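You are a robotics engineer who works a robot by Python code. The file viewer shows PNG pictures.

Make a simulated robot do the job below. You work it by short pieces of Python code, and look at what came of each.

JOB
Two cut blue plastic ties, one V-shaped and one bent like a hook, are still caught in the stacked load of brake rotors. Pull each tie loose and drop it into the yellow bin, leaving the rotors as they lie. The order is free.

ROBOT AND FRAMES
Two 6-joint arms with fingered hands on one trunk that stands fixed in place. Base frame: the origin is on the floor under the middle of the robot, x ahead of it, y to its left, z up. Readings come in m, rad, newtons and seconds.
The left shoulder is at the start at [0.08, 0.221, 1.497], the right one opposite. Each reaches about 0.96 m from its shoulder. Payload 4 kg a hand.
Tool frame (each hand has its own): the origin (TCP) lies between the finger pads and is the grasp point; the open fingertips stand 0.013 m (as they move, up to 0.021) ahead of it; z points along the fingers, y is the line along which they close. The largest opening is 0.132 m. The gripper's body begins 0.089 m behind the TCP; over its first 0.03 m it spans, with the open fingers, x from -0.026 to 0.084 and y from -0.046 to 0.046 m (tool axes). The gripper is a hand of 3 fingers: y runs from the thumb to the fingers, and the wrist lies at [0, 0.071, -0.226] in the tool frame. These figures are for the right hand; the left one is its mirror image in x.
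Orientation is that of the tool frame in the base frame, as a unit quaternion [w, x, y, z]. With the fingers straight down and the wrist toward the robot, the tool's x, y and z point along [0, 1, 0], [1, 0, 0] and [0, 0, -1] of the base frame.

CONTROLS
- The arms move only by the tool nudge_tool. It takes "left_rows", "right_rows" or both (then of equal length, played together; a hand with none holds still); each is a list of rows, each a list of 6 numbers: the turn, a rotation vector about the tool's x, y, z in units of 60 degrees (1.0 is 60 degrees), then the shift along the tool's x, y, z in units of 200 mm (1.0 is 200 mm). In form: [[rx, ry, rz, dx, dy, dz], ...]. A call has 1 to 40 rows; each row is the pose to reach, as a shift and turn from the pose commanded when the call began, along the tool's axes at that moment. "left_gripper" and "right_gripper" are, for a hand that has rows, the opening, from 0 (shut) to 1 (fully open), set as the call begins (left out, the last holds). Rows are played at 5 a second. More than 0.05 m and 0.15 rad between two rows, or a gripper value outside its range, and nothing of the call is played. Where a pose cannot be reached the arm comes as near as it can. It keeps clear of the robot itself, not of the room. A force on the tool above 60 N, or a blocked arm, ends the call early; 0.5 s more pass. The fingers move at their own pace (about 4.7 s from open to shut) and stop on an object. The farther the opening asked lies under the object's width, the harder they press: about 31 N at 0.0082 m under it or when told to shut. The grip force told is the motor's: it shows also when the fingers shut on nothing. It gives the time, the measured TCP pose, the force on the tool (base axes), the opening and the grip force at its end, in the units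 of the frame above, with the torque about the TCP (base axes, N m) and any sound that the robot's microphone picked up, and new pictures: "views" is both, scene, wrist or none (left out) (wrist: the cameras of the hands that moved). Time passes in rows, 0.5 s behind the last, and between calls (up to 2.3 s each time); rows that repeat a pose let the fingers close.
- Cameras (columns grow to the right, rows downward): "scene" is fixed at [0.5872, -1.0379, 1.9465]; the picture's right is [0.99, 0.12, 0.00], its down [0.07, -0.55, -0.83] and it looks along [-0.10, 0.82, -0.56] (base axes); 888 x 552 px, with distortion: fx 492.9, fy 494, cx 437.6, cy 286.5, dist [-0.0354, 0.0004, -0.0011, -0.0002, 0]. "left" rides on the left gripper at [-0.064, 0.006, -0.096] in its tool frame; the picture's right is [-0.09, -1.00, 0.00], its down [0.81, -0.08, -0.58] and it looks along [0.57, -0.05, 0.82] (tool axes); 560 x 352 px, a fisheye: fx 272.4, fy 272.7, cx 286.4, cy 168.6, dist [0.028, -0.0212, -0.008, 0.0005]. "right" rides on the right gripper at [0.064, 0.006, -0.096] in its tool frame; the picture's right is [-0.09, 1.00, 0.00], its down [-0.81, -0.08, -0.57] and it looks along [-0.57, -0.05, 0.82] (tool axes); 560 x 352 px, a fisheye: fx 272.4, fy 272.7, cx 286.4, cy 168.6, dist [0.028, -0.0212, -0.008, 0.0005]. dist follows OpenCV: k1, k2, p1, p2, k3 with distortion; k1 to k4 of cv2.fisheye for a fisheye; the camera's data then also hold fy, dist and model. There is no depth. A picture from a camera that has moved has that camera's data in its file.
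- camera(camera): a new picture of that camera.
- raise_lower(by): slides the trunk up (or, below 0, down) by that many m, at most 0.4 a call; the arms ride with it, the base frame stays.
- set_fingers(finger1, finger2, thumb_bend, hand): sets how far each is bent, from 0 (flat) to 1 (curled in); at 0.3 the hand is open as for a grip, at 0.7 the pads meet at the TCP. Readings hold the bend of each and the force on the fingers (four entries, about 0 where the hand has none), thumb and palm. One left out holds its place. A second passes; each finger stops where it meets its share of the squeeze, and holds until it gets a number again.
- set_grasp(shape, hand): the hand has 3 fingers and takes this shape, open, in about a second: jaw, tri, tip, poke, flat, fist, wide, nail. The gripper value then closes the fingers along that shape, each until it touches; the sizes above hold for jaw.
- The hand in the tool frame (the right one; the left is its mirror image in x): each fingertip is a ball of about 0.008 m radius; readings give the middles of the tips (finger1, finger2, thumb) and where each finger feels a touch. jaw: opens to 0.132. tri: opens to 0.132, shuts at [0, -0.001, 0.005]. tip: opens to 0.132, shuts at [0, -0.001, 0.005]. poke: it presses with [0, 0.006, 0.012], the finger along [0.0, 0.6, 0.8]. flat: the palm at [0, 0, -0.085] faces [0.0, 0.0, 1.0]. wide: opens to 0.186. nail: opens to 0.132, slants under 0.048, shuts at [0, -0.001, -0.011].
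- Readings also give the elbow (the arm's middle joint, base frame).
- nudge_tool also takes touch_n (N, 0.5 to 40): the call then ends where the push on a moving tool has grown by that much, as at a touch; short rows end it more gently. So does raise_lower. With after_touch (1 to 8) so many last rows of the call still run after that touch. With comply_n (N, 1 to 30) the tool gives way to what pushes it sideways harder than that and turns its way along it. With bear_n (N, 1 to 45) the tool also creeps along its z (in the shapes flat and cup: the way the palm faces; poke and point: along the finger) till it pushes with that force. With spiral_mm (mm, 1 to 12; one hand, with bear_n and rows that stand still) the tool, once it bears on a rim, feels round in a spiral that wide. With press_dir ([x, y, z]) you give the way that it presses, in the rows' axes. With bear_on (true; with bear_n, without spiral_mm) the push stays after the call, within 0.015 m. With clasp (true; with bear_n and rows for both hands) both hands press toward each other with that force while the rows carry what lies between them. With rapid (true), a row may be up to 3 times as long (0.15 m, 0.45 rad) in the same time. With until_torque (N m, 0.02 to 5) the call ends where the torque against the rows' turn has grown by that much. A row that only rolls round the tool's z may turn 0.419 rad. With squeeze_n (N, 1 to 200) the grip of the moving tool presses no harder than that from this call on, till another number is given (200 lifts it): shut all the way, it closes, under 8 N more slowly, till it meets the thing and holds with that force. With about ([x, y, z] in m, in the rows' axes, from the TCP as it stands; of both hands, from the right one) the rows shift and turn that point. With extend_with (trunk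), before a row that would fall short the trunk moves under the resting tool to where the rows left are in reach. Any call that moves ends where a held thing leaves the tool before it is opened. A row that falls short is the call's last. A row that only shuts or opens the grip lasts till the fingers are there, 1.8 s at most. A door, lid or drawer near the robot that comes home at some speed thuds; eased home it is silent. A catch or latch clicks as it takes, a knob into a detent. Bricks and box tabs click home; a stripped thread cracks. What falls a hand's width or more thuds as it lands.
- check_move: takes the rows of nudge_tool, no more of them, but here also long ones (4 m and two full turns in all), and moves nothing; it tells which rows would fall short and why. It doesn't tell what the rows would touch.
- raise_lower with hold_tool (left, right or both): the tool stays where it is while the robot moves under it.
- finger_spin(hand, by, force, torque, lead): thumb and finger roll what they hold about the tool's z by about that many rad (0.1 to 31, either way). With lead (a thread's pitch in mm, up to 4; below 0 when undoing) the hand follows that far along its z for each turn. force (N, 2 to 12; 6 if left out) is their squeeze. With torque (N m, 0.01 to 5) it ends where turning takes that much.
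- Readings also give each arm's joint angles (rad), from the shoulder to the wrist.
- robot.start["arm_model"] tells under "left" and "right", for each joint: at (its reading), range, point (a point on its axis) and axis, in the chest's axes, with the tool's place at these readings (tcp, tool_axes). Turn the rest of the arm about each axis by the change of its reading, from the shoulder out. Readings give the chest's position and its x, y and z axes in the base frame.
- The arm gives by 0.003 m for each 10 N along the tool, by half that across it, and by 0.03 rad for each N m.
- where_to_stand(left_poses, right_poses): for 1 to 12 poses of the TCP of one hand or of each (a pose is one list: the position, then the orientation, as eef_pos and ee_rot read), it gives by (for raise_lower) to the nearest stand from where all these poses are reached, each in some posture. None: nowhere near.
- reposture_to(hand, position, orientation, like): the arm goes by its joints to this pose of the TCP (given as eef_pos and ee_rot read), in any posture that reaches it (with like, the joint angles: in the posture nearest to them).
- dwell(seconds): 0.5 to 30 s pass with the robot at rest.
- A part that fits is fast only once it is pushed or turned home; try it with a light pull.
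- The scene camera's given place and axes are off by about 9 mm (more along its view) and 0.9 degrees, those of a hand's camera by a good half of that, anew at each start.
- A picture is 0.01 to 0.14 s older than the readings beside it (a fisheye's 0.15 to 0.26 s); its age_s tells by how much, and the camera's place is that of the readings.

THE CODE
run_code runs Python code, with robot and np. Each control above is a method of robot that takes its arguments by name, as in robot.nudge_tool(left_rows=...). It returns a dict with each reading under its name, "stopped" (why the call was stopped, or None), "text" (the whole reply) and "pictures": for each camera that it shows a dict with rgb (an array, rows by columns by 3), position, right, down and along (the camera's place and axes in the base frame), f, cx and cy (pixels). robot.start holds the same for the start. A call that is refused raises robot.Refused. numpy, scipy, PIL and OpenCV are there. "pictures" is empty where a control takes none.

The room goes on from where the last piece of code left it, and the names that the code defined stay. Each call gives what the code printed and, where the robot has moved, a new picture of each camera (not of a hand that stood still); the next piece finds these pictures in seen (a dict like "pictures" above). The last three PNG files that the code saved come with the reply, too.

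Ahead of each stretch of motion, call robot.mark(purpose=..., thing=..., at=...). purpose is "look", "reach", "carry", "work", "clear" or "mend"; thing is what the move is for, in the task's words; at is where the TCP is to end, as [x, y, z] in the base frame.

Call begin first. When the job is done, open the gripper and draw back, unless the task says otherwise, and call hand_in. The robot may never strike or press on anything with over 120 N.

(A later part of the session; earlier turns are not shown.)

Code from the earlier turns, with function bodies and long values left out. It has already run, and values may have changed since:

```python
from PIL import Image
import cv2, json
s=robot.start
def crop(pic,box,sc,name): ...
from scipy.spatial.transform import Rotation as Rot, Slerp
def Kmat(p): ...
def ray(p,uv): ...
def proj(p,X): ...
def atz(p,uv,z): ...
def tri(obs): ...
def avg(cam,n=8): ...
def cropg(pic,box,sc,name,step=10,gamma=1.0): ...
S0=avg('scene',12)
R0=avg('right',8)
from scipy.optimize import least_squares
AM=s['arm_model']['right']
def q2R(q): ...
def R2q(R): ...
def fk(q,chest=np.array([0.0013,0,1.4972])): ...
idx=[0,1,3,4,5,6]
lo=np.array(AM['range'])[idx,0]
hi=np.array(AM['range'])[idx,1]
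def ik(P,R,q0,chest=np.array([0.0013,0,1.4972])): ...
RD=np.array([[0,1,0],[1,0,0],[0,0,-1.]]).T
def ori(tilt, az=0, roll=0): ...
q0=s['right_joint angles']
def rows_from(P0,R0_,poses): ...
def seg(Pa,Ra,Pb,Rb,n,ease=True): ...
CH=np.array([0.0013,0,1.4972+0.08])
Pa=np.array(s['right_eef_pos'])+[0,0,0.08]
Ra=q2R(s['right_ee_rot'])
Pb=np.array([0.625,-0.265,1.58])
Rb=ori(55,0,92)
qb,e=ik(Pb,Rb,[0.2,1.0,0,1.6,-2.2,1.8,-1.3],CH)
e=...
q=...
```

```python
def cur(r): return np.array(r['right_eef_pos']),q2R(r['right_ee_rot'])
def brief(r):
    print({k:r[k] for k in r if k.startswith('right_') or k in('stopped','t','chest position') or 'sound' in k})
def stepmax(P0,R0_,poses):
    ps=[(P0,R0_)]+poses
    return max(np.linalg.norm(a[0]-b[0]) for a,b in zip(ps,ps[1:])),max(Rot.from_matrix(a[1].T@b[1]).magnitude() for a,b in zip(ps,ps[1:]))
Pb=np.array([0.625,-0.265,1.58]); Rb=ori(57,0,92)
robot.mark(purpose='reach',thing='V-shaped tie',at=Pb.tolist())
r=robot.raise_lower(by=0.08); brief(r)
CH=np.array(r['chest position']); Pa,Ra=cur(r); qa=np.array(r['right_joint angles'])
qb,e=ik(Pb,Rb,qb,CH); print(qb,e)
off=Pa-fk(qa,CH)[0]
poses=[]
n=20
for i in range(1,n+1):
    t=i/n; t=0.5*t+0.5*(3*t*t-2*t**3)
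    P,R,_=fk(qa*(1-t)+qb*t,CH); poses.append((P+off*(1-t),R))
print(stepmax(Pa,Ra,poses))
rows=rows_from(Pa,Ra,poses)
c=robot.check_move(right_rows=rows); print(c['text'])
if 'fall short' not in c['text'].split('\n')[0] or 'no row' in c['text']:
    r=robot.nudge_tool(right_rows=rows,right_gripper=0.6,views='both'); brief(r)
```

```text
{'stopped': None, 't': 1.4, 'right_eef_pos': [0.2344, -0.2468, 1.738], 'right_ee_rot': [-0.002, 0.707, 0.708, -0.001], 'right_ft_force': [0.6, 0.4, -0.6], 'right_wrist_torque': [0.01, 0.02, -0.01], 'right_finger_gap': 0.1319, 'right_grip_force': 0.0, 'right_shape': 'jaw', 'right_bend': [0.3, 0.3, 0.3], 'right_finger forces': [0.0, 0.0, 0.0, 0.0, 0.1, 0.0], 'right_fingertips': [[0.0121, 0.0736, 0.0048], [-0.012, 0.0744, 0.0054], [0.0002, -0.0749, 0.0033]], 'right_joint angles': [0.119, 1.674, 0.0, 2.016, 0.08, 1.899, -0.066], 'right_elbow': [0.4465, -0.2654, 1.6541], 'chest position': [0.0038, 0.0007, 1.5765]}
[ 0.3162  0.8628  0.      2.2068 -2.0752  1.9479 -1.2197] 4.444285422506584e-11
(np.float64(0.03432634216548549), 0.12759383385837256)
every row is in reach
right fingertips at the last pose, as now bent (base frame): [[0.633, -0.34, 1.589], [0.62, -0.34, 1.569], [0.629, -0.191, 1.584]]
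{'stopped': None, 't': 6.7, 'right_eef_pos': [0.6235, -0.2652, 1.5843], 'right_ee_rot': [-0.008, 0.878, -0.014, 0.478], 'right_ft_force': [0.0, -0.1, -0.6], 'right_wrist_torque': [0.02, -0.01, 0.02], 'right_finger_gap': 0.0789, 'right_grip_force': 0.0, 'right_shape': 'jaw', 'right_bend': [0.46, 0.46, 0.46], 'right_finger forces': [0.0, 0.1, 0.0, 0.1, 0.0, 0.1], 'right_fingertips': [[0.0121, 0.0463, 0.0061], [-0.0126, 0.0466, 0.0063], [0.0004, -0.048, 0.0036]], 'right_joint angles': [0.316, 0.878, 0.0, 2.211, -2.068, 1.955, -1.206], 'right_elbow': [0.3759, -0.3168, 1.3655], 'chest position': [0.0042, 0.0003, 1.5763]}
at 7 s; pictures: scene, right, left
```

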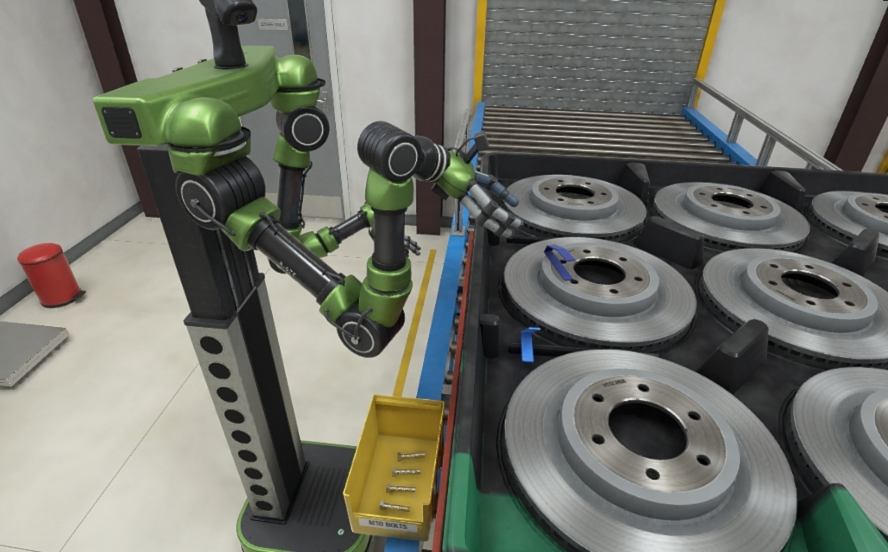

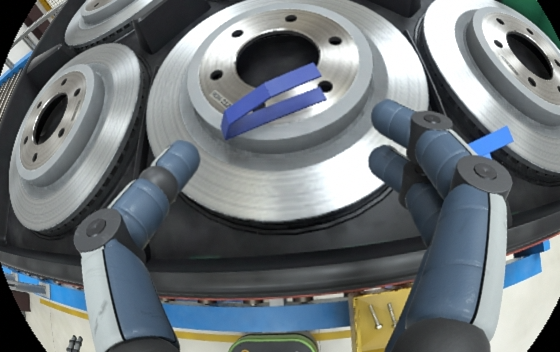

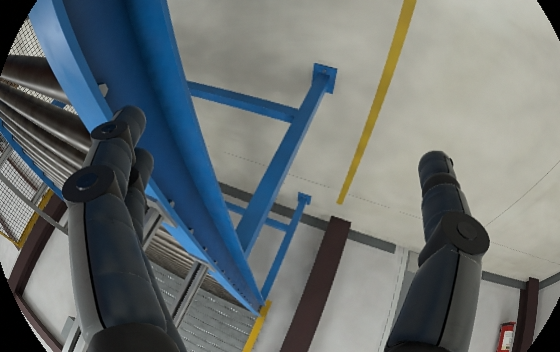

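```python
R1=avg('right',10); S1=avg('scene',8); r1=r
cropg(R1,(195,5,365,155),6.5,'a.png')
cropg(S0,(530,232,660,312),9,'b.png')
crop(R1,(0,0,560,352),2.6,'c.png')
```

```text
at 7 s; pictures: a.png, b.png, c.png
```

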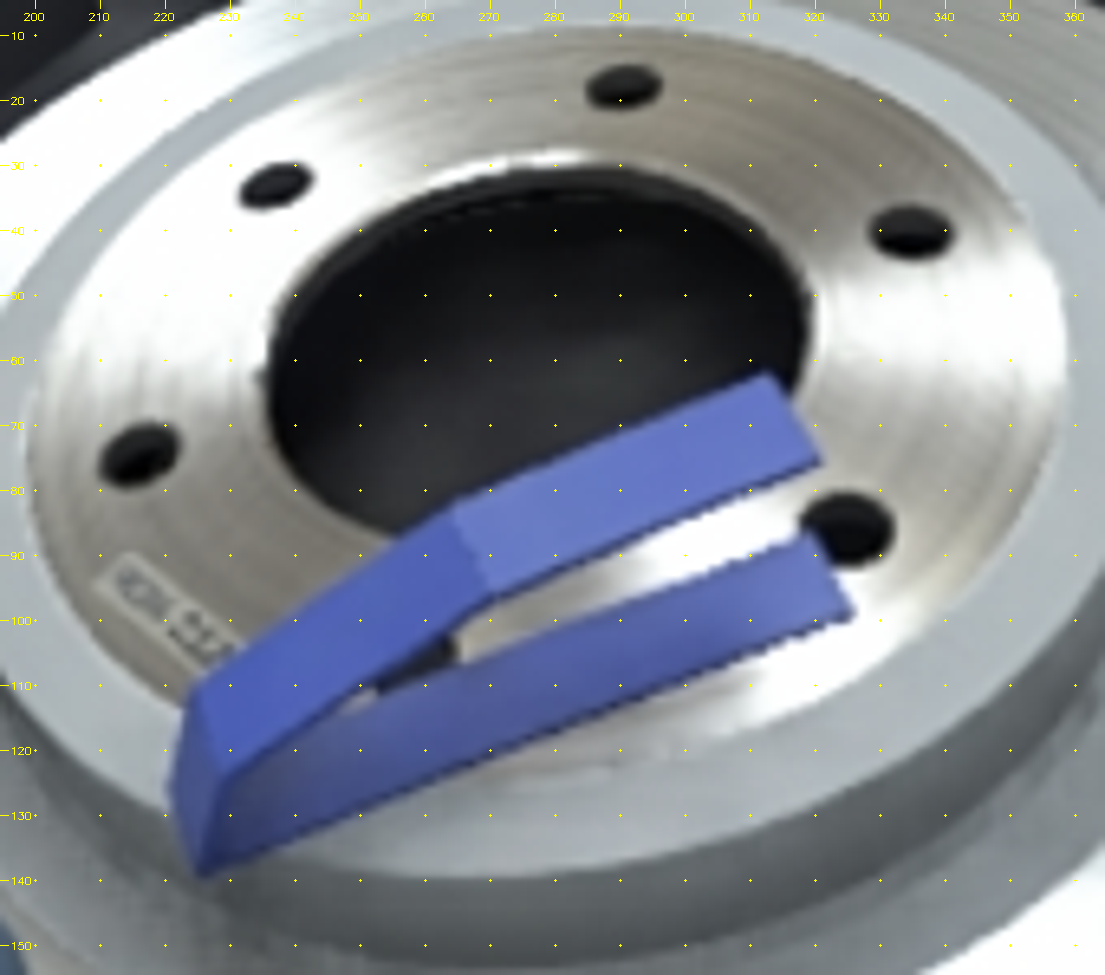

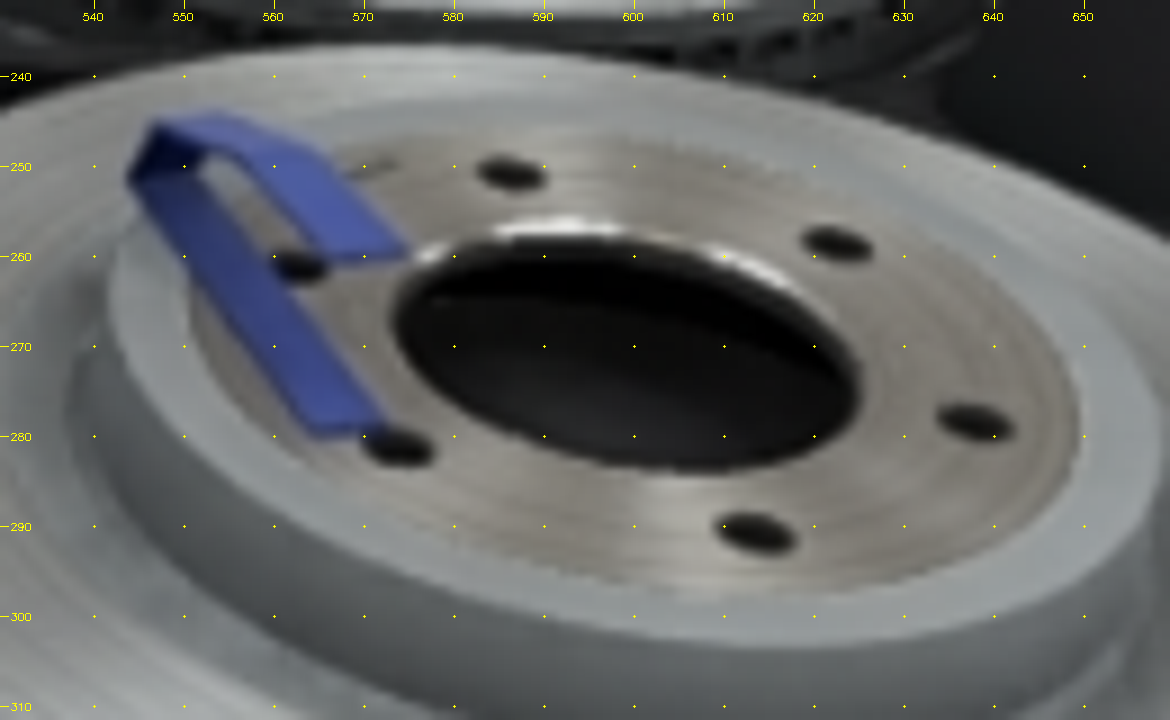

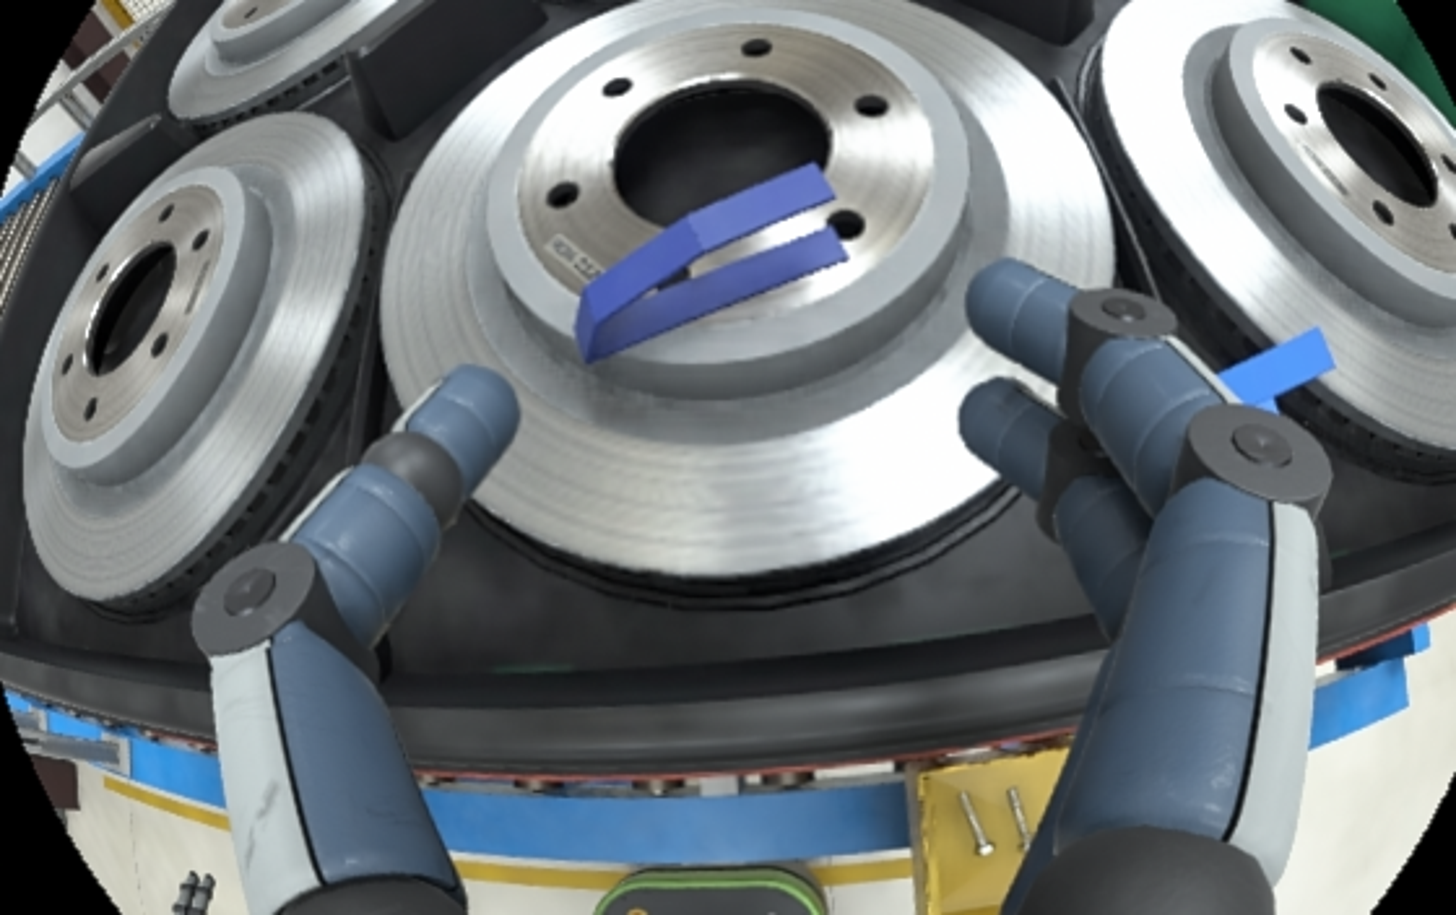

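```python
holes=[((586.5,251),(216,74.5)),((622.5,258.7),(237,33.2)),((638,278.5),(290.6,18)),((613.5,290.8),(335,40.2)),((573.8,281.2),(325,86)),((562.3,261.2),(258,106))]
for a,b in holes: print(tri([(S0,a),(R1,b)]))
tie=[((564.3,280.2),(326.2,99)),((573.3,279.3),(319,86)),((543.7,251.5),(225.8,139.8)),((546.7,245),(228.7,123.8)),((555,244),(224,111)),((555.5,249.3),(270.5,96.5)),((565,248.3),(264,82.8)),((566,261),(321,75.5)),((575.5,260),(313,61.5))]
print()
for a,b in tie: print(tri([(S0,a),(R1,b)]))
print()
for a,b in [((521.8,361),(513,140.5)),((533.3,361.8),(507,125.5))]: print(tri([(S0,a),(R1,b)]))
cropg(R1,(440,0,560,180),6,'a.png')
cropg(S0,(570,365,740,495),6,'b.png')
```

```text
(array([ 0.7761, -0.1914,  1.4793]), [array([ 1.1, -1. ]), array([1.1, 2.3])])
(array([ 0.8397, -0.2122,  1.4792]), [array([ 1.1, -1.2]), array([1. , 2.1])])
(array([ 0.8546, -0.2775,  1.4786]), [array([ 1.3, -1.3]), array([1. , 2.3])])
(array([ 0.8048, -0.3226,  1.4791]), [array([ 1.6, -1.3]), array([1. , 2.8])])
(array([ 0.7408, -0.3016,  1.4793]), [array([ 1.5, -1. ]), array([1., 3.])])
(array([ 0.7265, -0.2363,  1.4793]), [array([ 1.2, -0.8]), array([0.9, 2.6])])

(array([ 0.7248, -0.3005,  1.4794]), [array([ 1.7, -1. ]), array([1.1, 3.4])])
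(array([ 0.7407, -0.2959,  1.4797]), [array([ 1.7, -1.1]), array([1.1, 3.3])])
(array([ 0.6942, -0.2059,  1.48  ]), [array([ 1.2, -0.6]), array([0.8, 2.5])])
(array([ 0.6973, -0.2148,  1.4997]), [array([ 1.4, -0.9]), array([1.2, 3.3])])
(array([ 0.7122, -0.2098,  1.4996]), [array([ 1. , -0.7]), array([0.9, 2.3])])
(array([ 0.7089, -0.2531,  1.5133]), [array([ 1.6, -1.1]), array([1.4, 3.9])])
(array([ 0.7253, -0.248 ,  1.5131]), [array([ 1.1, -0.8]), array([1.1, 2.7])])
(array([ 0.723 , -0.2954,  1.5154]), [array([ 1.7, -1.2]), array([1.3, 3.9])])
(array([ 0.7393, -0.2909,  1.516 ]), [array([ 1.6, -1.2]), array([1.3, 3.6])])

(array([ 0.6584, -0.5007,  1.4683]), [array([ 9.4, -2. ]), array([ 3.2, 12.5])])
(array([ 0.6754, -0.4994,  1.4686]), [array([ 9.9, -2.7]), array([ 3.5, 13. ])])
at 7 s; pictures: a.png, b.png
```

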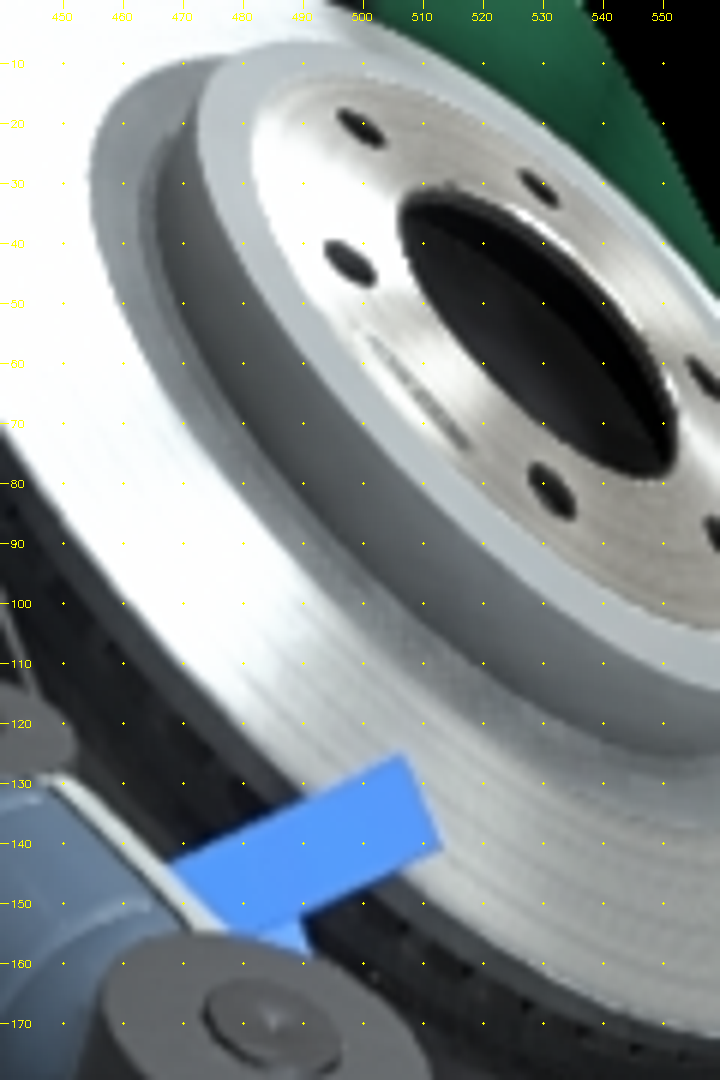

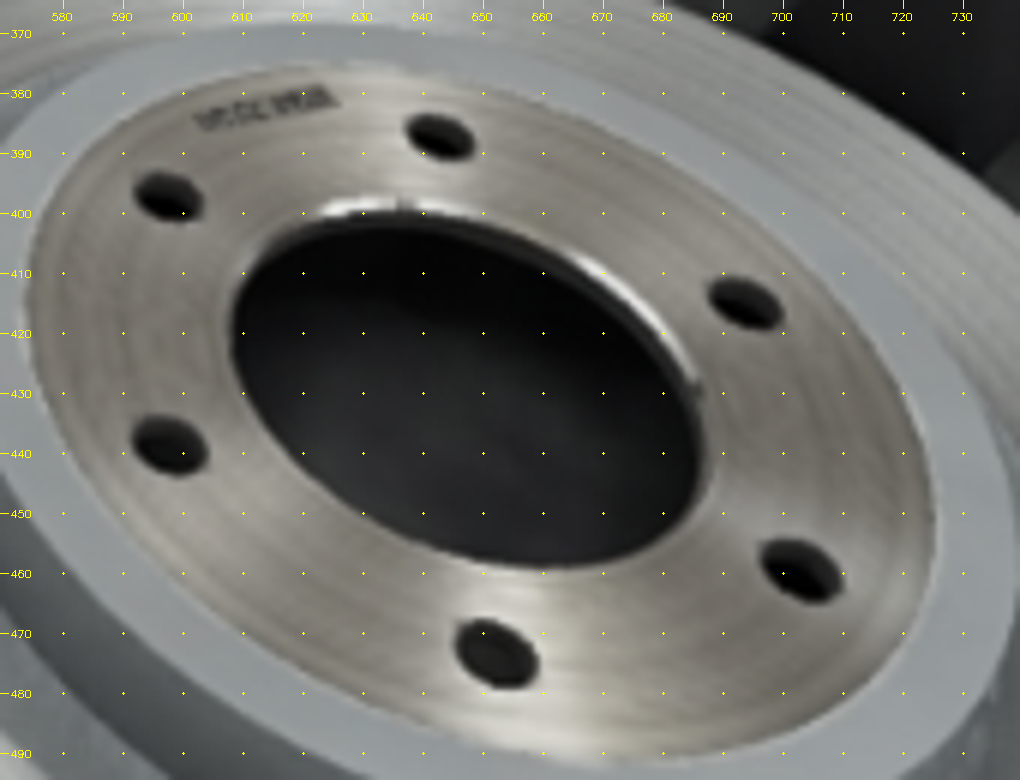

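```python
for a,b in [((528.5,328),(513,140.5)),((540,328.8),(507,125.5))]: print(tri([(S0,a),(R1,b)]))
def tips(r):
    P,R=cur(r); return P+np.array(r['right_fingertips'])@R.T
def over(pic,pts,box,sc,name,rad=None,lines=None,step=10,gamma=1.0):
    cropg(pic,box,sc,name,step,gamma); im=np.array(Image.open(name)).copy()
    def px(X):
        uv=proj(pic,X); return (int(round((uv[0]-box[0]+.5)*sc)),int(round((uv[1]-box[1]+.5)*sc)))
    for X in pts:
        cv2.circle(im,px(X),2,(255,0,0),-1)
        if rad:
            d=X-pic['position']; L=np.linalg.norm(d); d=d/L; u=np.cross(d,[0,0,1.]);u/=np.linalg.norm(u);v=np.cross(d,u)
            for a in np.linspace(0,2*np.pi,40): cv2.circle(im,px(X+rad*(u*np.cos(a)+v*np.sin(a))),1,(255,0,0),-1)
    for ln in (lines or []):
        for a,b in zip(ln,ln[1:]): cv2.line(im,px(a),px(b),(0,255,0),1)
    Image.fromarray(im).save(name)
T=tips(r1); print(proj(R1,T),proj(S1,T))
over(R1,T,(140,80,440,200),4.5,'a.png',0.008)
over(S1,T,(470,170,550,250),11,'b.png',0.008)
cropg(S0,(470,300,590,400),9,'c.png',10,0.5)
```

```text
(array([ 0.6556, -0.469 ,  1.5001]), [array([ 2.3, -0.5]), array([0.9, 3.6])])
(array([ 0.6717, -0.4687,  1.5   ]), [array([ 2. , -0.5]), array([0.8, 3.1])])
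[[389.4003 122.1583]
 [384.283  169.0787]
 [179.8687 165.2402]] [[519.6362 221.8629]
 [510.3132 232.8058]
 [514.3589 200.8164]]
at 7 s; pictures: a.png, b.png, c.png
```

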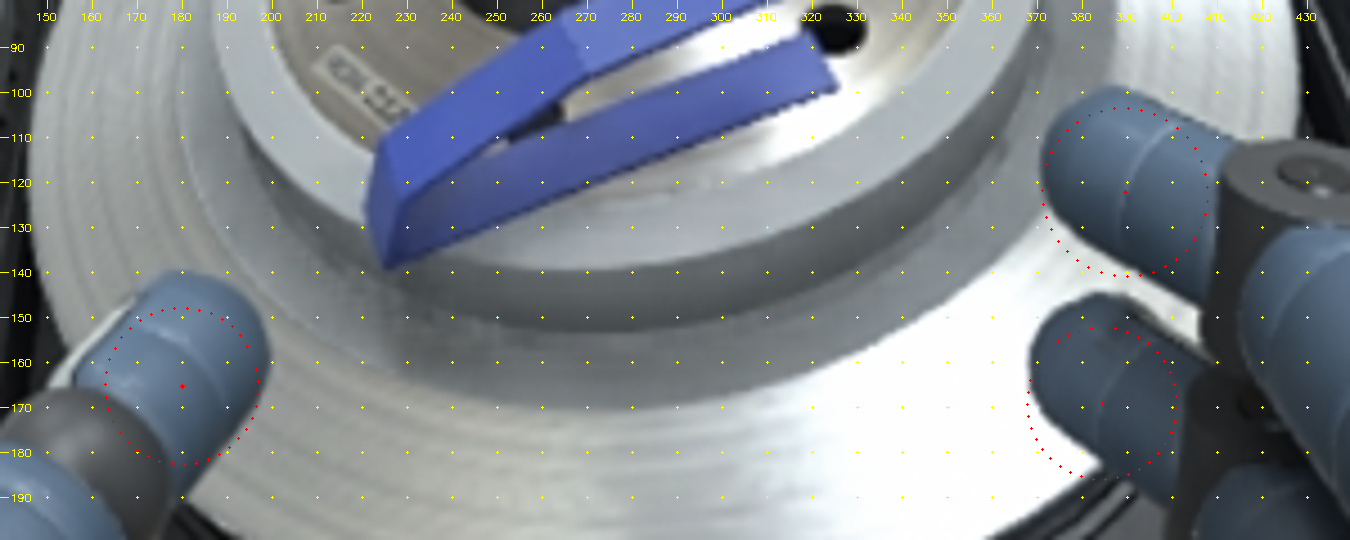

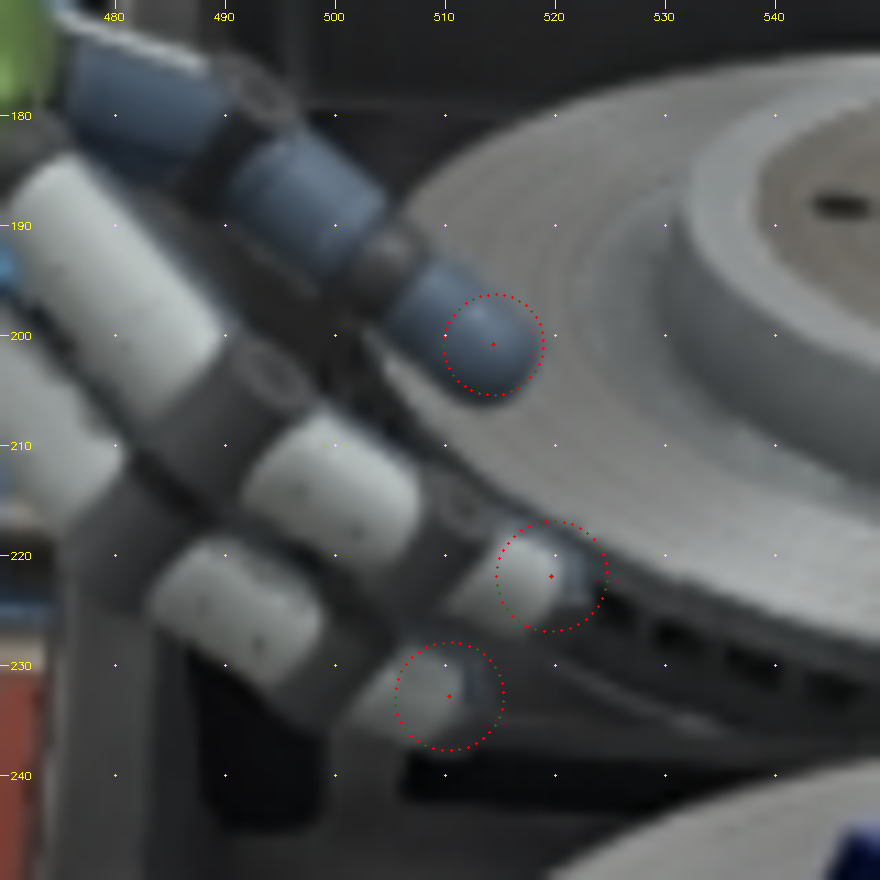

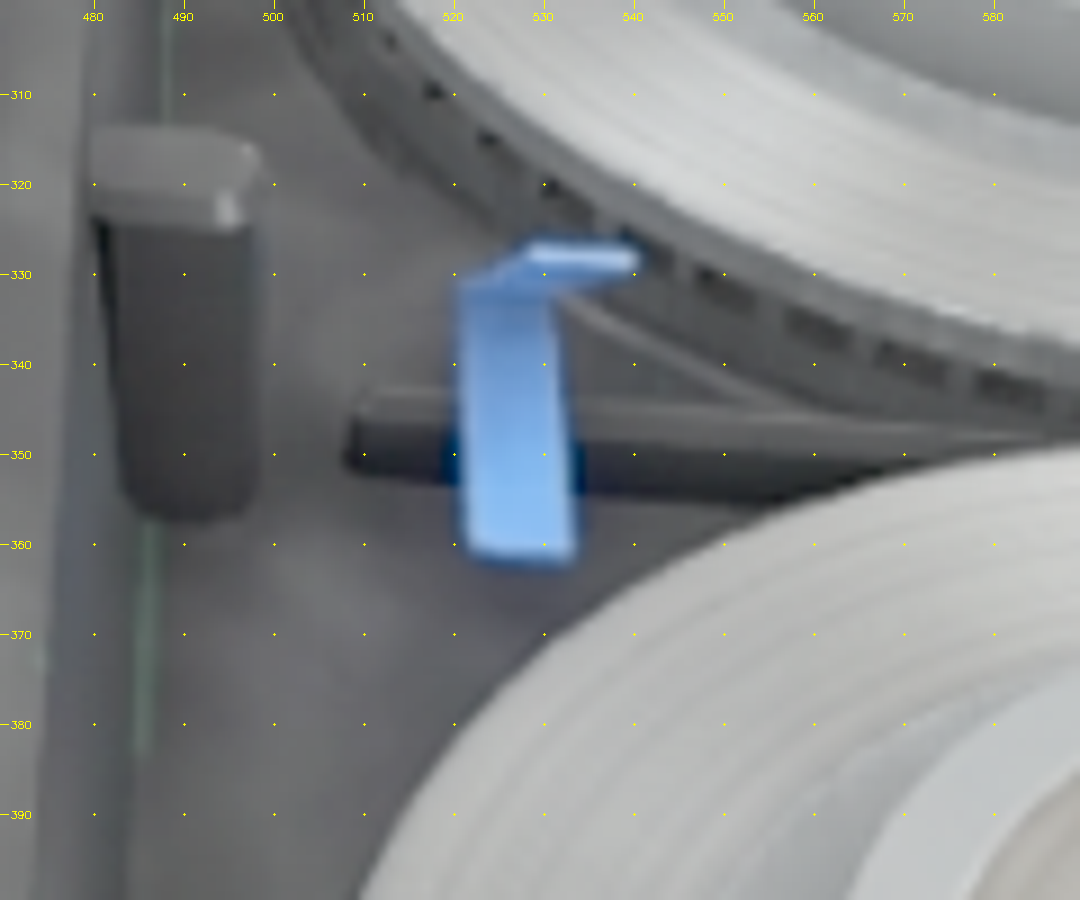

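```python
def corr(p,x):
    M=np.stack([p['right'],p['down'],p['along']],1); q=dict(p)
    q['position']=p['position']+M@x[:3]; M2=M@Rot.from_rotvec(x[3:6]).as_matrix()
    q['right'],q['down'],q['along']=M2.T; return q
def C(p): return corr(p,XS if p['model']!='fisheye' else XR)
pts=[[(S0,a),(R1,b)] for a,b in holes[:5]]
pts+=[[(S0,(642.8,387.3)),(R1,(497.8,43.3))],[(S0,(597.5,397.2)),(R1,(531.6,81.3)),(R0,(532,221))],[(S0,(693.5,415)),(R1,(499.7,21))],[(S0,(703,459.5)),(R1,(529.3,31)),(R0,(542.6,237))],[(S0,(597.7,438.7)),(R0,(517.5,242.5))],[(S0,(652.2,473.4)),(R0,(524.5,249))]]
NH=len(pts)
pts+=[[(S0,a),(R1,b)] for a,b in tie]+[[(S0,(528.5,328)),(R1,(513,140.5))],[(S0,(540,328.8)),(R1,(507,125.5))]]
pts+=[[(S0,a),(R0,b)] for a,b in [((343,494),(355,156)),((429,504),(409,153)),((381,504),(364,117)),((409,508),(382,115))]]
known=[(R1,T[0],(389.5,116.5),2.),(R1,T[1],(385,161),2.),(R1,T[2],(181.5,157.3),2.),(S1,T[2],(513.7,201.8),.8),(S1,T[0],(518.8,222),1.),(S1,T[1],(509.5,233),1.2)]
def bundle():
    X0=np.array([tri(o)[0] for o in pts])
    def f(x):
        xs,xr,zh=x[:6],x[6:12],x[12]; X=x[13:].reshape(-1,3); res=[xs/np.array([.005,.005,.008,.009,.009,.009]),xr/np.array([.003,.003,.004,.005,.005,.005]),(X[:NH,2]-zh)/0.0006]
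        cache={}
        def cc(p):
            if id(p) not in cache: cache[id(p)]=corr(p,xs if p['model']!='fisheye' else xr)
            return cache[id(p)]
        for o,Xi in zip(pts,X):
            for p,uv in o: res.append((proj(cc(p),Xi)-uv)/(1.5 if p is R0 else 0.7))
        for p,Xi,uv,sg in known: res.append((proj(cc(p),Xi)-uv)/sg)
        return np.concatenate(res)
    sol=least_squares(f,np.r_[np.zeros(12),1.478,X0.ravel()],x_scale=0.01)
    print('cost',sol.cost,len(sol.fun),sol.x[:13]); return sol.x[:6],sol.x[6:12],sol.x[13:].reshape(-1,3)
XS,XR,XP=bundle(); print(XP)
for p,Xi,uv,sg in known: print(proj(C(p),Xi)-uv)
def orig(az,gam,tilt):
    # closing along azimuth az (thumb far), fingers lean toward -y by gam, forward by tilt
    return Rot.from_euler('z',az,degrees=True).as_matrix()@Rot.from_euler('x',-gam,degrees=True).as_matrix()@ori(tilt,0,180)
lo_,hi_=lo.copy(),hi.copy(); lo[3]=-5;hi[3]=5
for name,P,az in [('hook',(0.722,-0.272,1.513),17),('V',(0.662,-0.45,1.485),0)]:
    for gam in (-15,0,15,30,39):
        for tilt in (0,15):
            q,e=ik(np.array(P),orig(az,gam,tilt),[0.2,1.0,0,1.6,-2.7,1.8,-0.3],CH); print(name,gam,tilt,round(e,3),q.round(2))
lo[:]=lo_;hi[:]=hi_
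```

```text
cost 4.9375883885960645 143 [ 0.0013  0.0008 -0.0008  0.0008  0.0014 -0.0095  0.0002  0.0031 -0.0003
 -0.0015 -0.0052  0.0017  1.4787]
[[ 0.7766 -0.1886  1.4787]
 [ 0.8406 -0.2094  1.4787]
 [ 0.8553 -0.2753  1.4786]
 [ 0.8054 -0.3207  1.4787]
 [ 0.741  -0.2998  1.4787]
 [ 0.8054 -0.5478  1.4787]
 [ 0.7428 -0.5735  1.4788]
 [ 0.8587 -0.5893  1.4787]
 [ 0.8496 -0.6567  1.4788]
 [ 0.7337 -0.6407  1.4788]
 [ 0.7873 -0.682   1.4787]
 [ 0.7251 -0.2987  1.4789]
 [ 0.7411 -0.294   1.4792]
 [ 0.6939 -0.2037  1.4793]
 [ 0.6974 -0.2126  1.4992]
 [ 0.712  -0.2075  1.4987]
 [ 0.7091 -0.2511  1.5129]
 [ 0.7253 -0.246   1.5124]
 [ 0.7233 -0.2937  1.515 ]
 [ 0.7396 -0.2891  1.5156]
 [ 0.6556 -0.4673  1.4991]
 [ 0.6717 -0.4671  1.499 ]
 [ 0.3748 -0.5661  1.1858]
 [ 0.523  -0.567   1.1883]
 [ 0.4223 -0.51    1.0776]
 [ 0.4763 -0.5087  1.0734]]
[ 0.2732 -1.9005]
[0.0973 1.0675]
[-0.3848  1.0986]
[-0.0458 -0.1923]
[-0.1585  0.6368]
[-0.2554  0.4809]
hook -15 0 0.0 [ 0.21  1.22  0.    1.27 -2.61  1.88 -0.09]
hook -15 15 0.0 [ 0.25  1.07  0.    1.54 -2.54  1.74 -0.03]
hook 0 0 0.0 [ 0.13  1.18  0.    1.39 -2.86  1.91 -0.24]
hook 0 15 0.0 [ 0.17  1.04  0.    1.64 -2.76  1.77 -0.2 ]
hook 15 0 0.0 [ 0.03  1.13  0.    1.5  -3.12  1.89 -0.41]
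hook 15 15 0.0 [ 0.08  1.    0.    1.73 -2.98  1.76 -0.39]
hook 30 0 0.0 [-0.06  1.06  0.    1.59 -3.38  1.82 -0.58]
hook 30 15 0.0 [-0.01  0.93  0.    1.81 -3.19  1.7  -0.59]
hook 39 0 0.0 [-0.12  1.    0.    1.63 -3.52  1.75 -0.68]
hook 39 15 0.0 [-0.06  0.88  0.    1.85 -3.31  1.63 -0.71]
V -15 0 0.0 [ 0.51  1.12  0.    1.39 -2.6   1.9  -0.07]
V -15 15 0.0 [ 0.56  0.98  0.    1.65 -2.54  1.75 -0.03]
V 0 0 0.0 [ 0.42  1.09  0.    1.51 -2.86  1.93 -0.23]
V 0 15 0.0 [ 0.47  0.96  0.    1.74 -2.75  1.78 -0.2 ]
V 15 0 0.0 [ 0.32  1.04  0.    1.61 -3.12  1.91 -0.41]
V 15 15 0.0 [ 0.37  0.91  0.    1.83 -2.98  1.76 -0.39]
V 30 0 0.0 [ 0.23  0.97  0.    1.69 -3.38  1.83 -0.58]
V 30 15 0.0 [ 0.28  0.84  0.    1.9  -3.19  1.7  -0.59]
V 39 0 0.0 [ 0.17  0.91  0.    1.73 -3.52  1.75 -0.68]
V 39 15 0.0 [ 0.23  0.79  0.    1.93 -3.31  1.63 -0.7 ]
at 7 s; pictures: none, as the robot has not moved
```

```python
H=XP[11:20]
kink=(H[5]+H[6])/2; end=(H[7]+H[8])/2; dirv=(end-kink)/np.linalg.norm(end-kink)
G=kink+dirv*0.019-[0,0,0.0005]; print(G,dirv,np.degrees(np.arctan2(dirv[0],-dirv[1])))
Rg=orig(19,-1,2); Pg=G-Rg[:,2]*0.0035
def jpath(r,Pb,Rb,n,seed=None):
    ch=np.array(r['chest position']); Pa,Ra=cur(r); qa=np.array(r['right_joint angles'])
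    qa,_=ik(Pa,Ra,qa,ch)
    qb,e=ik(np.array(Pb),Rb,qa if seed is None else seed,ch); print('target q',qb.round(2),round(e,4))
    out=[]
    for i in range(1,n+1):
        t=i/n; t=0.5*t+0.5*(3*t*t-2*t**3)
        P,R,_=fk(qa*(1-t)+qb*t,ch); out.append((P,R))
    return out
for dz in (0,0.04,0.08): print(ik(Pg+[0,0,dz],Rg,[0.2,1.0,0,1.6,-2.7,1.8,-0.3],CH))
poses=jpath(r,Pg+[0,0,0.04],Rg,16)
Pa,Ra=cur(r); print(stepmax(Pa,Ra,poses))
for P,R in poses: print(P,(P+np.array(r['right_fingertips'])@R.T)[:,2])
rows=rows_from(Pa,Ra,poses+[(Pg,Rg)])
print(robot.check_move(right_rows=rows)['text'])
# finger link geometry in the tool frame
c=C(R1); 
for uv,x in [((484,174),0.022),((432,119),0.022),((97,228),0.01),((159,182),0.0)]:
    o=Ra.T@(c['position']-Pa); d=Ra.T@ray(c,uv); print(o+d*(x-o[0])/d[0])
```

```text
[ 0.7232 -0.2666  1.5133] [ 0.3151 -0.9473  0.058 ] 18.397476100699603
(array([ 0.1327,  1.1787,  0.    ,  1.4049, -2.8072,  1.8948, -0.2359]), np.float64(4.343431645941578e-09))
(array([ 0.1327,  1.2707,  0.    ,  1.3434, -2.8037,  1.9237, -0.2252]), np.float64(3.4587862741222085e-11))
(array([ 0.1327,  1.3675,  0.    ,  1.266 , -2.8012,  1.942 , -0.2183]), np.float64(1.2324676016191477e-08))
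target q [ 0.13  1.27  0.    1.35 -2.8   1.93 -0.22] 0.0
(np.float64(0.010666007914955491), 0.1202838019494051)
[ 0.6303 -0.2686  1.5824] [1.5862 1.5659 1.5832]
[ 0.6385 -0.2726  1.5799] [1.5816 1.5621 1.5821]
[ 0.6476 -0.2767  1.5769] [1.5763 1.5579 1.5805]
[ 0.657  -0.2805  1.5737] [1.5706 1.5535 1.5786]
[ 0.6663 -0.2837  1.5703] [1.5649 1.5494 1.5763]
[ 0.6752 -0.286   1.567 ] [1.5596 1.5457 1.5738]
[ 0.6835 -0.2873  1.564 ] [1.5548 1.5428 1.5711]
[ 0.6909 -0.2874  1.5614] [1.5509 1.5409 1.5685]
[ 0.6975 -0.2865  1.5593] [1.548  1.5399 1.5659]
[ 0.7032 -0.2847  1.5577] [1.5462 1.5399 1.5634]
[ 0.7082 -0.2821  1.5567] [1.5453 1.5407 1.5613]
[ 0.7124 -0.2789  1.5562] [1.5453 1.5421 1.5594]
[ 0.716  -0.2756  1.5561] [1.5459 1.5439 1.5578]
[ 0.7189 -0.2722  1.5562] [1.5468 1.5458 1.5565]
[ 0.7213 -0.2692  1.5565] [1.5479 1.5476 1.5555]
[ 0.7231 -0.2667  1.5568] [1.5488 1.5491 1.5548]
every row is in reach
right fingertips at the last pose, as now bent (base frame): [[0.683, -0.294, 1.509], [0.675, -0.271, 1.509], [0.769, -0.252, 1.514]]
[ 0.022   0.0532 -0.051 ]
[ 0.022   0.0524 -0.0196]
[ 0.01   -0.0588 -0.0494]
[ 0.     -0.0531 -0.0131]
at 7 s; pictures: scene
```

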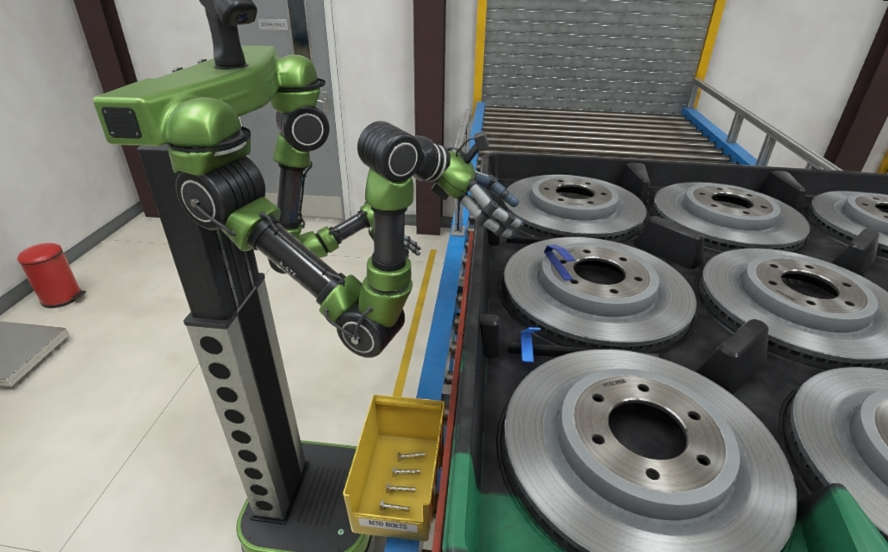

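```python
robot.mark(purpose='reach',thing='hook-shaped tie',at=Pg.tolist())
r=robot.nudge_tool(right_rows=rows_from(Pa,Ra,poses),right_gripper=0.32); brief(r)
R2=avg('right',8); S2=avg('scene',8); r2=r
HL=[[H[0],H[2],H[3],H[5],H[7],H[8],H[6],H[4]],[H[0],H[1]]]
over(C(R2),list(tips(r)),(180,50,400,250),5,'a.png',0.008,HL)
over(C(S2),list(tips(r)),(520,190,620,300),9,'b.png',0.008,HL)
```

```text
{'stopped': None, 't': 10.4, 'right_eef_pos': [0.7236, -0.2671, 1.5567], 'right_ee_rot': [-0.019, 0.812, -0.583, 0.001], 'right_ft_force': [-0.2, 0.5, 0.5], 'right_wrist_torque': [0.01, 0.0, -0.03], 'right_finger_gap': 0.0422, 'right_grip_force': 0.1, 'right_shape': 'jaw', 'right_bend': [0.57, 0.57, 0.57], 'right_finger forces': [0.1, 0.0, 0.1, 0.0, 0.0, 0.1], 'right_fingertips': [[0.0125, 0.029, 0.0052], [-0.0125, 0.0295, 0.0051], [-0.0003, -0.0298, 0.0043]], 'right_joint angles': [0.133, 1.272, 0.0, 1.351, -2.805, 1.93, -0.218], 'right_elbow': [0.4473, -0.2653, 1.5005], 'chest position': [0.0047, 0.0011, 1.5758]}
at 10 s; pictures: scene, right, a.png, b.png
```

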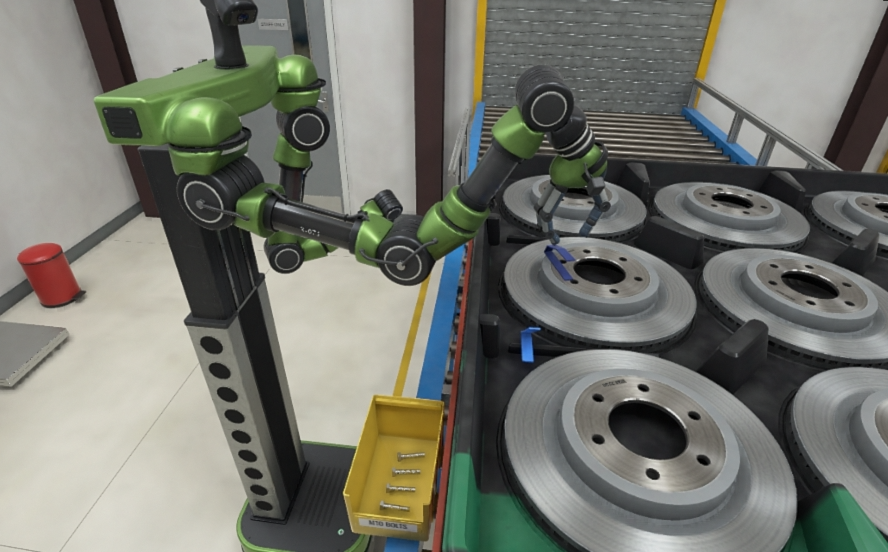

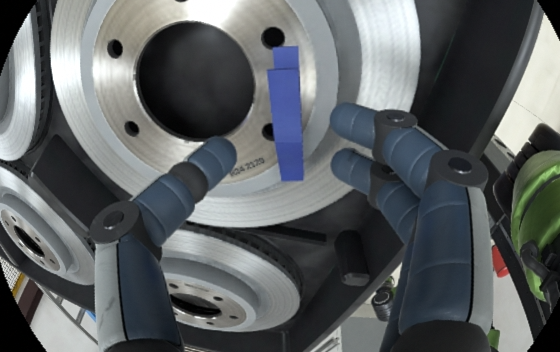

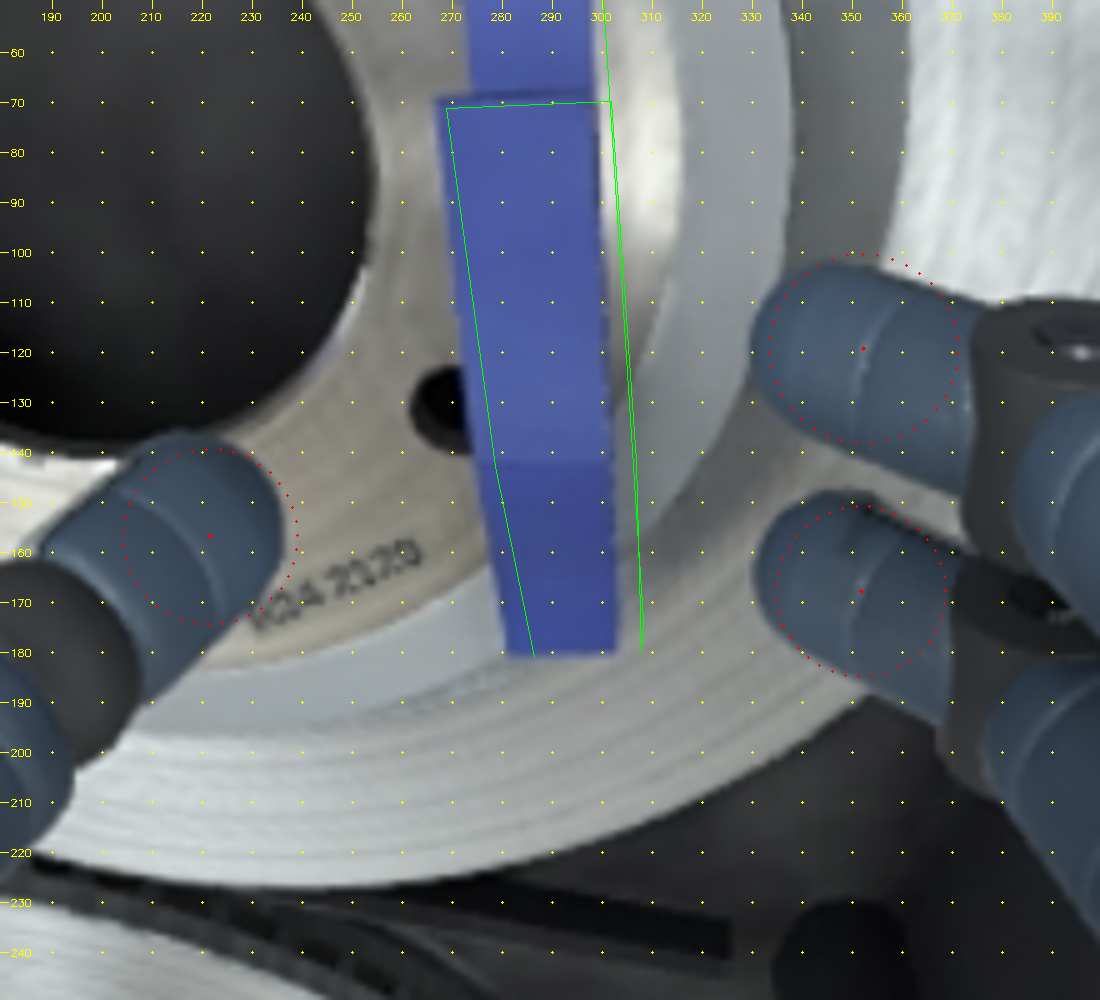

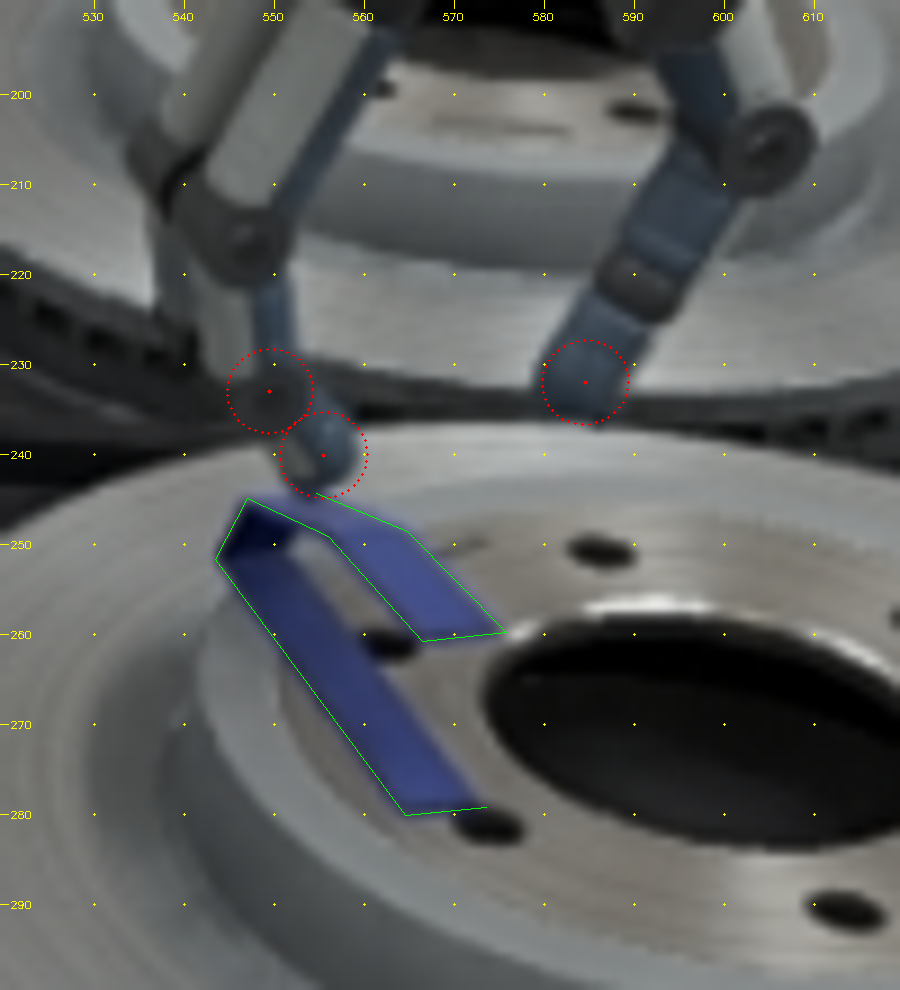

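```python
def blob(p,uv,rad=14,th=0.45):
    g=p['rgb'].astype(float).mean(2); u,v=int(uv[0]),int(uv[1]); v0,u0=max(v-rad,0),max(u-rad,0); w=g[v0:v+rad+1,u0:u+rad+1]
    m=(w<w.min()+th*(np.percentile(w,80)-w.min())).astype(np.uint8); n,l,st,ce=cv2.connectedComponentsWithStats(m)
    return ce[l[v-v0,u-u0]]+[u0,v0]
for i in (0,1,2,3,4): print(i,proj(C(R2),XP[i]))
for i,uv in [(1,(132,129)),(2,(115,49)),(4,(273,37))]:
    b=blob(R2,uv); print(i,b)
    if i==4: b=b+[0,0.5]
    pts[i].append((R2,b))
for i,uv in [(11+7,(298.3,68.5)),(11+8,(266,70)),(11+5,(302,141.5)),(11+6,(274,142.3)),(11+3,(303.7,180.3)),(11+4,(281,181)),(11,(298,46.5)),(12,(272.5,47.5))]:
    pts[i].append((R2,uv))
T2=tips(r2)
known+=[(R2,T2[0],(348.5,120),1.5),(R2,T2[1],(348,165),1.5),(R2,T2[2],(218,153.5),1.5),(S2,T2[2],(583.7,231.3),.6),(S2,T2[0],(554.5,239.8),.7)]
XS,XR,XP=bundle(); print(XP[11:22])
H=XP[11:20]
kink=(H[5]+H[6])/2; end=(H[7]+H[8])/2; dirv=(end-kink)/np.linalg.norm(end-kink)
G=kink+dirv*0.019-[0,0,0.0005]; print(G,dirv,np.degrees(np.arctan2(dirv[0],-dirv[1])))
for p,Xi,uv,sg in known: print(proj(C(p),Xi)-uv)
```

```text
0 [206.1255 167.0554]
1 [135.2952 131.5571]
2 [116.3682  51.7749]
3 [183.1009  -7.318 ]
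4 [275.7122  39.235 ]
1 [131.4459 128.1783]
2 [114.6502  48.3274]
4 [272.4634  37.3194]
cost 30.207325461324082 175 [-0.0012  0.     -0.0044 -0.0011  0.0045 -0.0084  0.0015  0.0033 -0.0006
  0.0016 -0.0074  0.0019  1.4779]
[[ 0.7256 -0.2993  1.4789]
 [ 0.7413 -0.2949  1.4795]
 [ 0.6952 -0.2039  1.4783]
 [ 0.699  -0.2122  1.4983]
 [ 0.7146 -0.2065  1.4971]
 [ 0.7108 -0.2512  1.5121]
 [ 0.7271 -0.2461  1.5117]
 [ 0.7242 -0.2945  1.5147]
 [ 0.7404 -0.29    1.5155]
 [ 0.6561 -0.4685  1.4988]
 [ 0.6721 -0.4683  1.4986]]
[ 0.7245 -0.2668  1.5127] [ 0.292  -0.9538  0.0704] 17.020472193597882
[-2.1098 -1.6397]
[-1.9445  1.3747]
[-1.9396  1.4874]
[-0.5967 -0.4132]
[-0.6071  0.401 ]
[-0.6666  0.1911]
[ 1.1986 -0.4896]
[1.5248 3.023 ]
[1.671  3.6724]
[-0.0865  0.2877]
[ 0.2157 -0.1473]
at 10 s; pictures: none, as the robot has not moved
```

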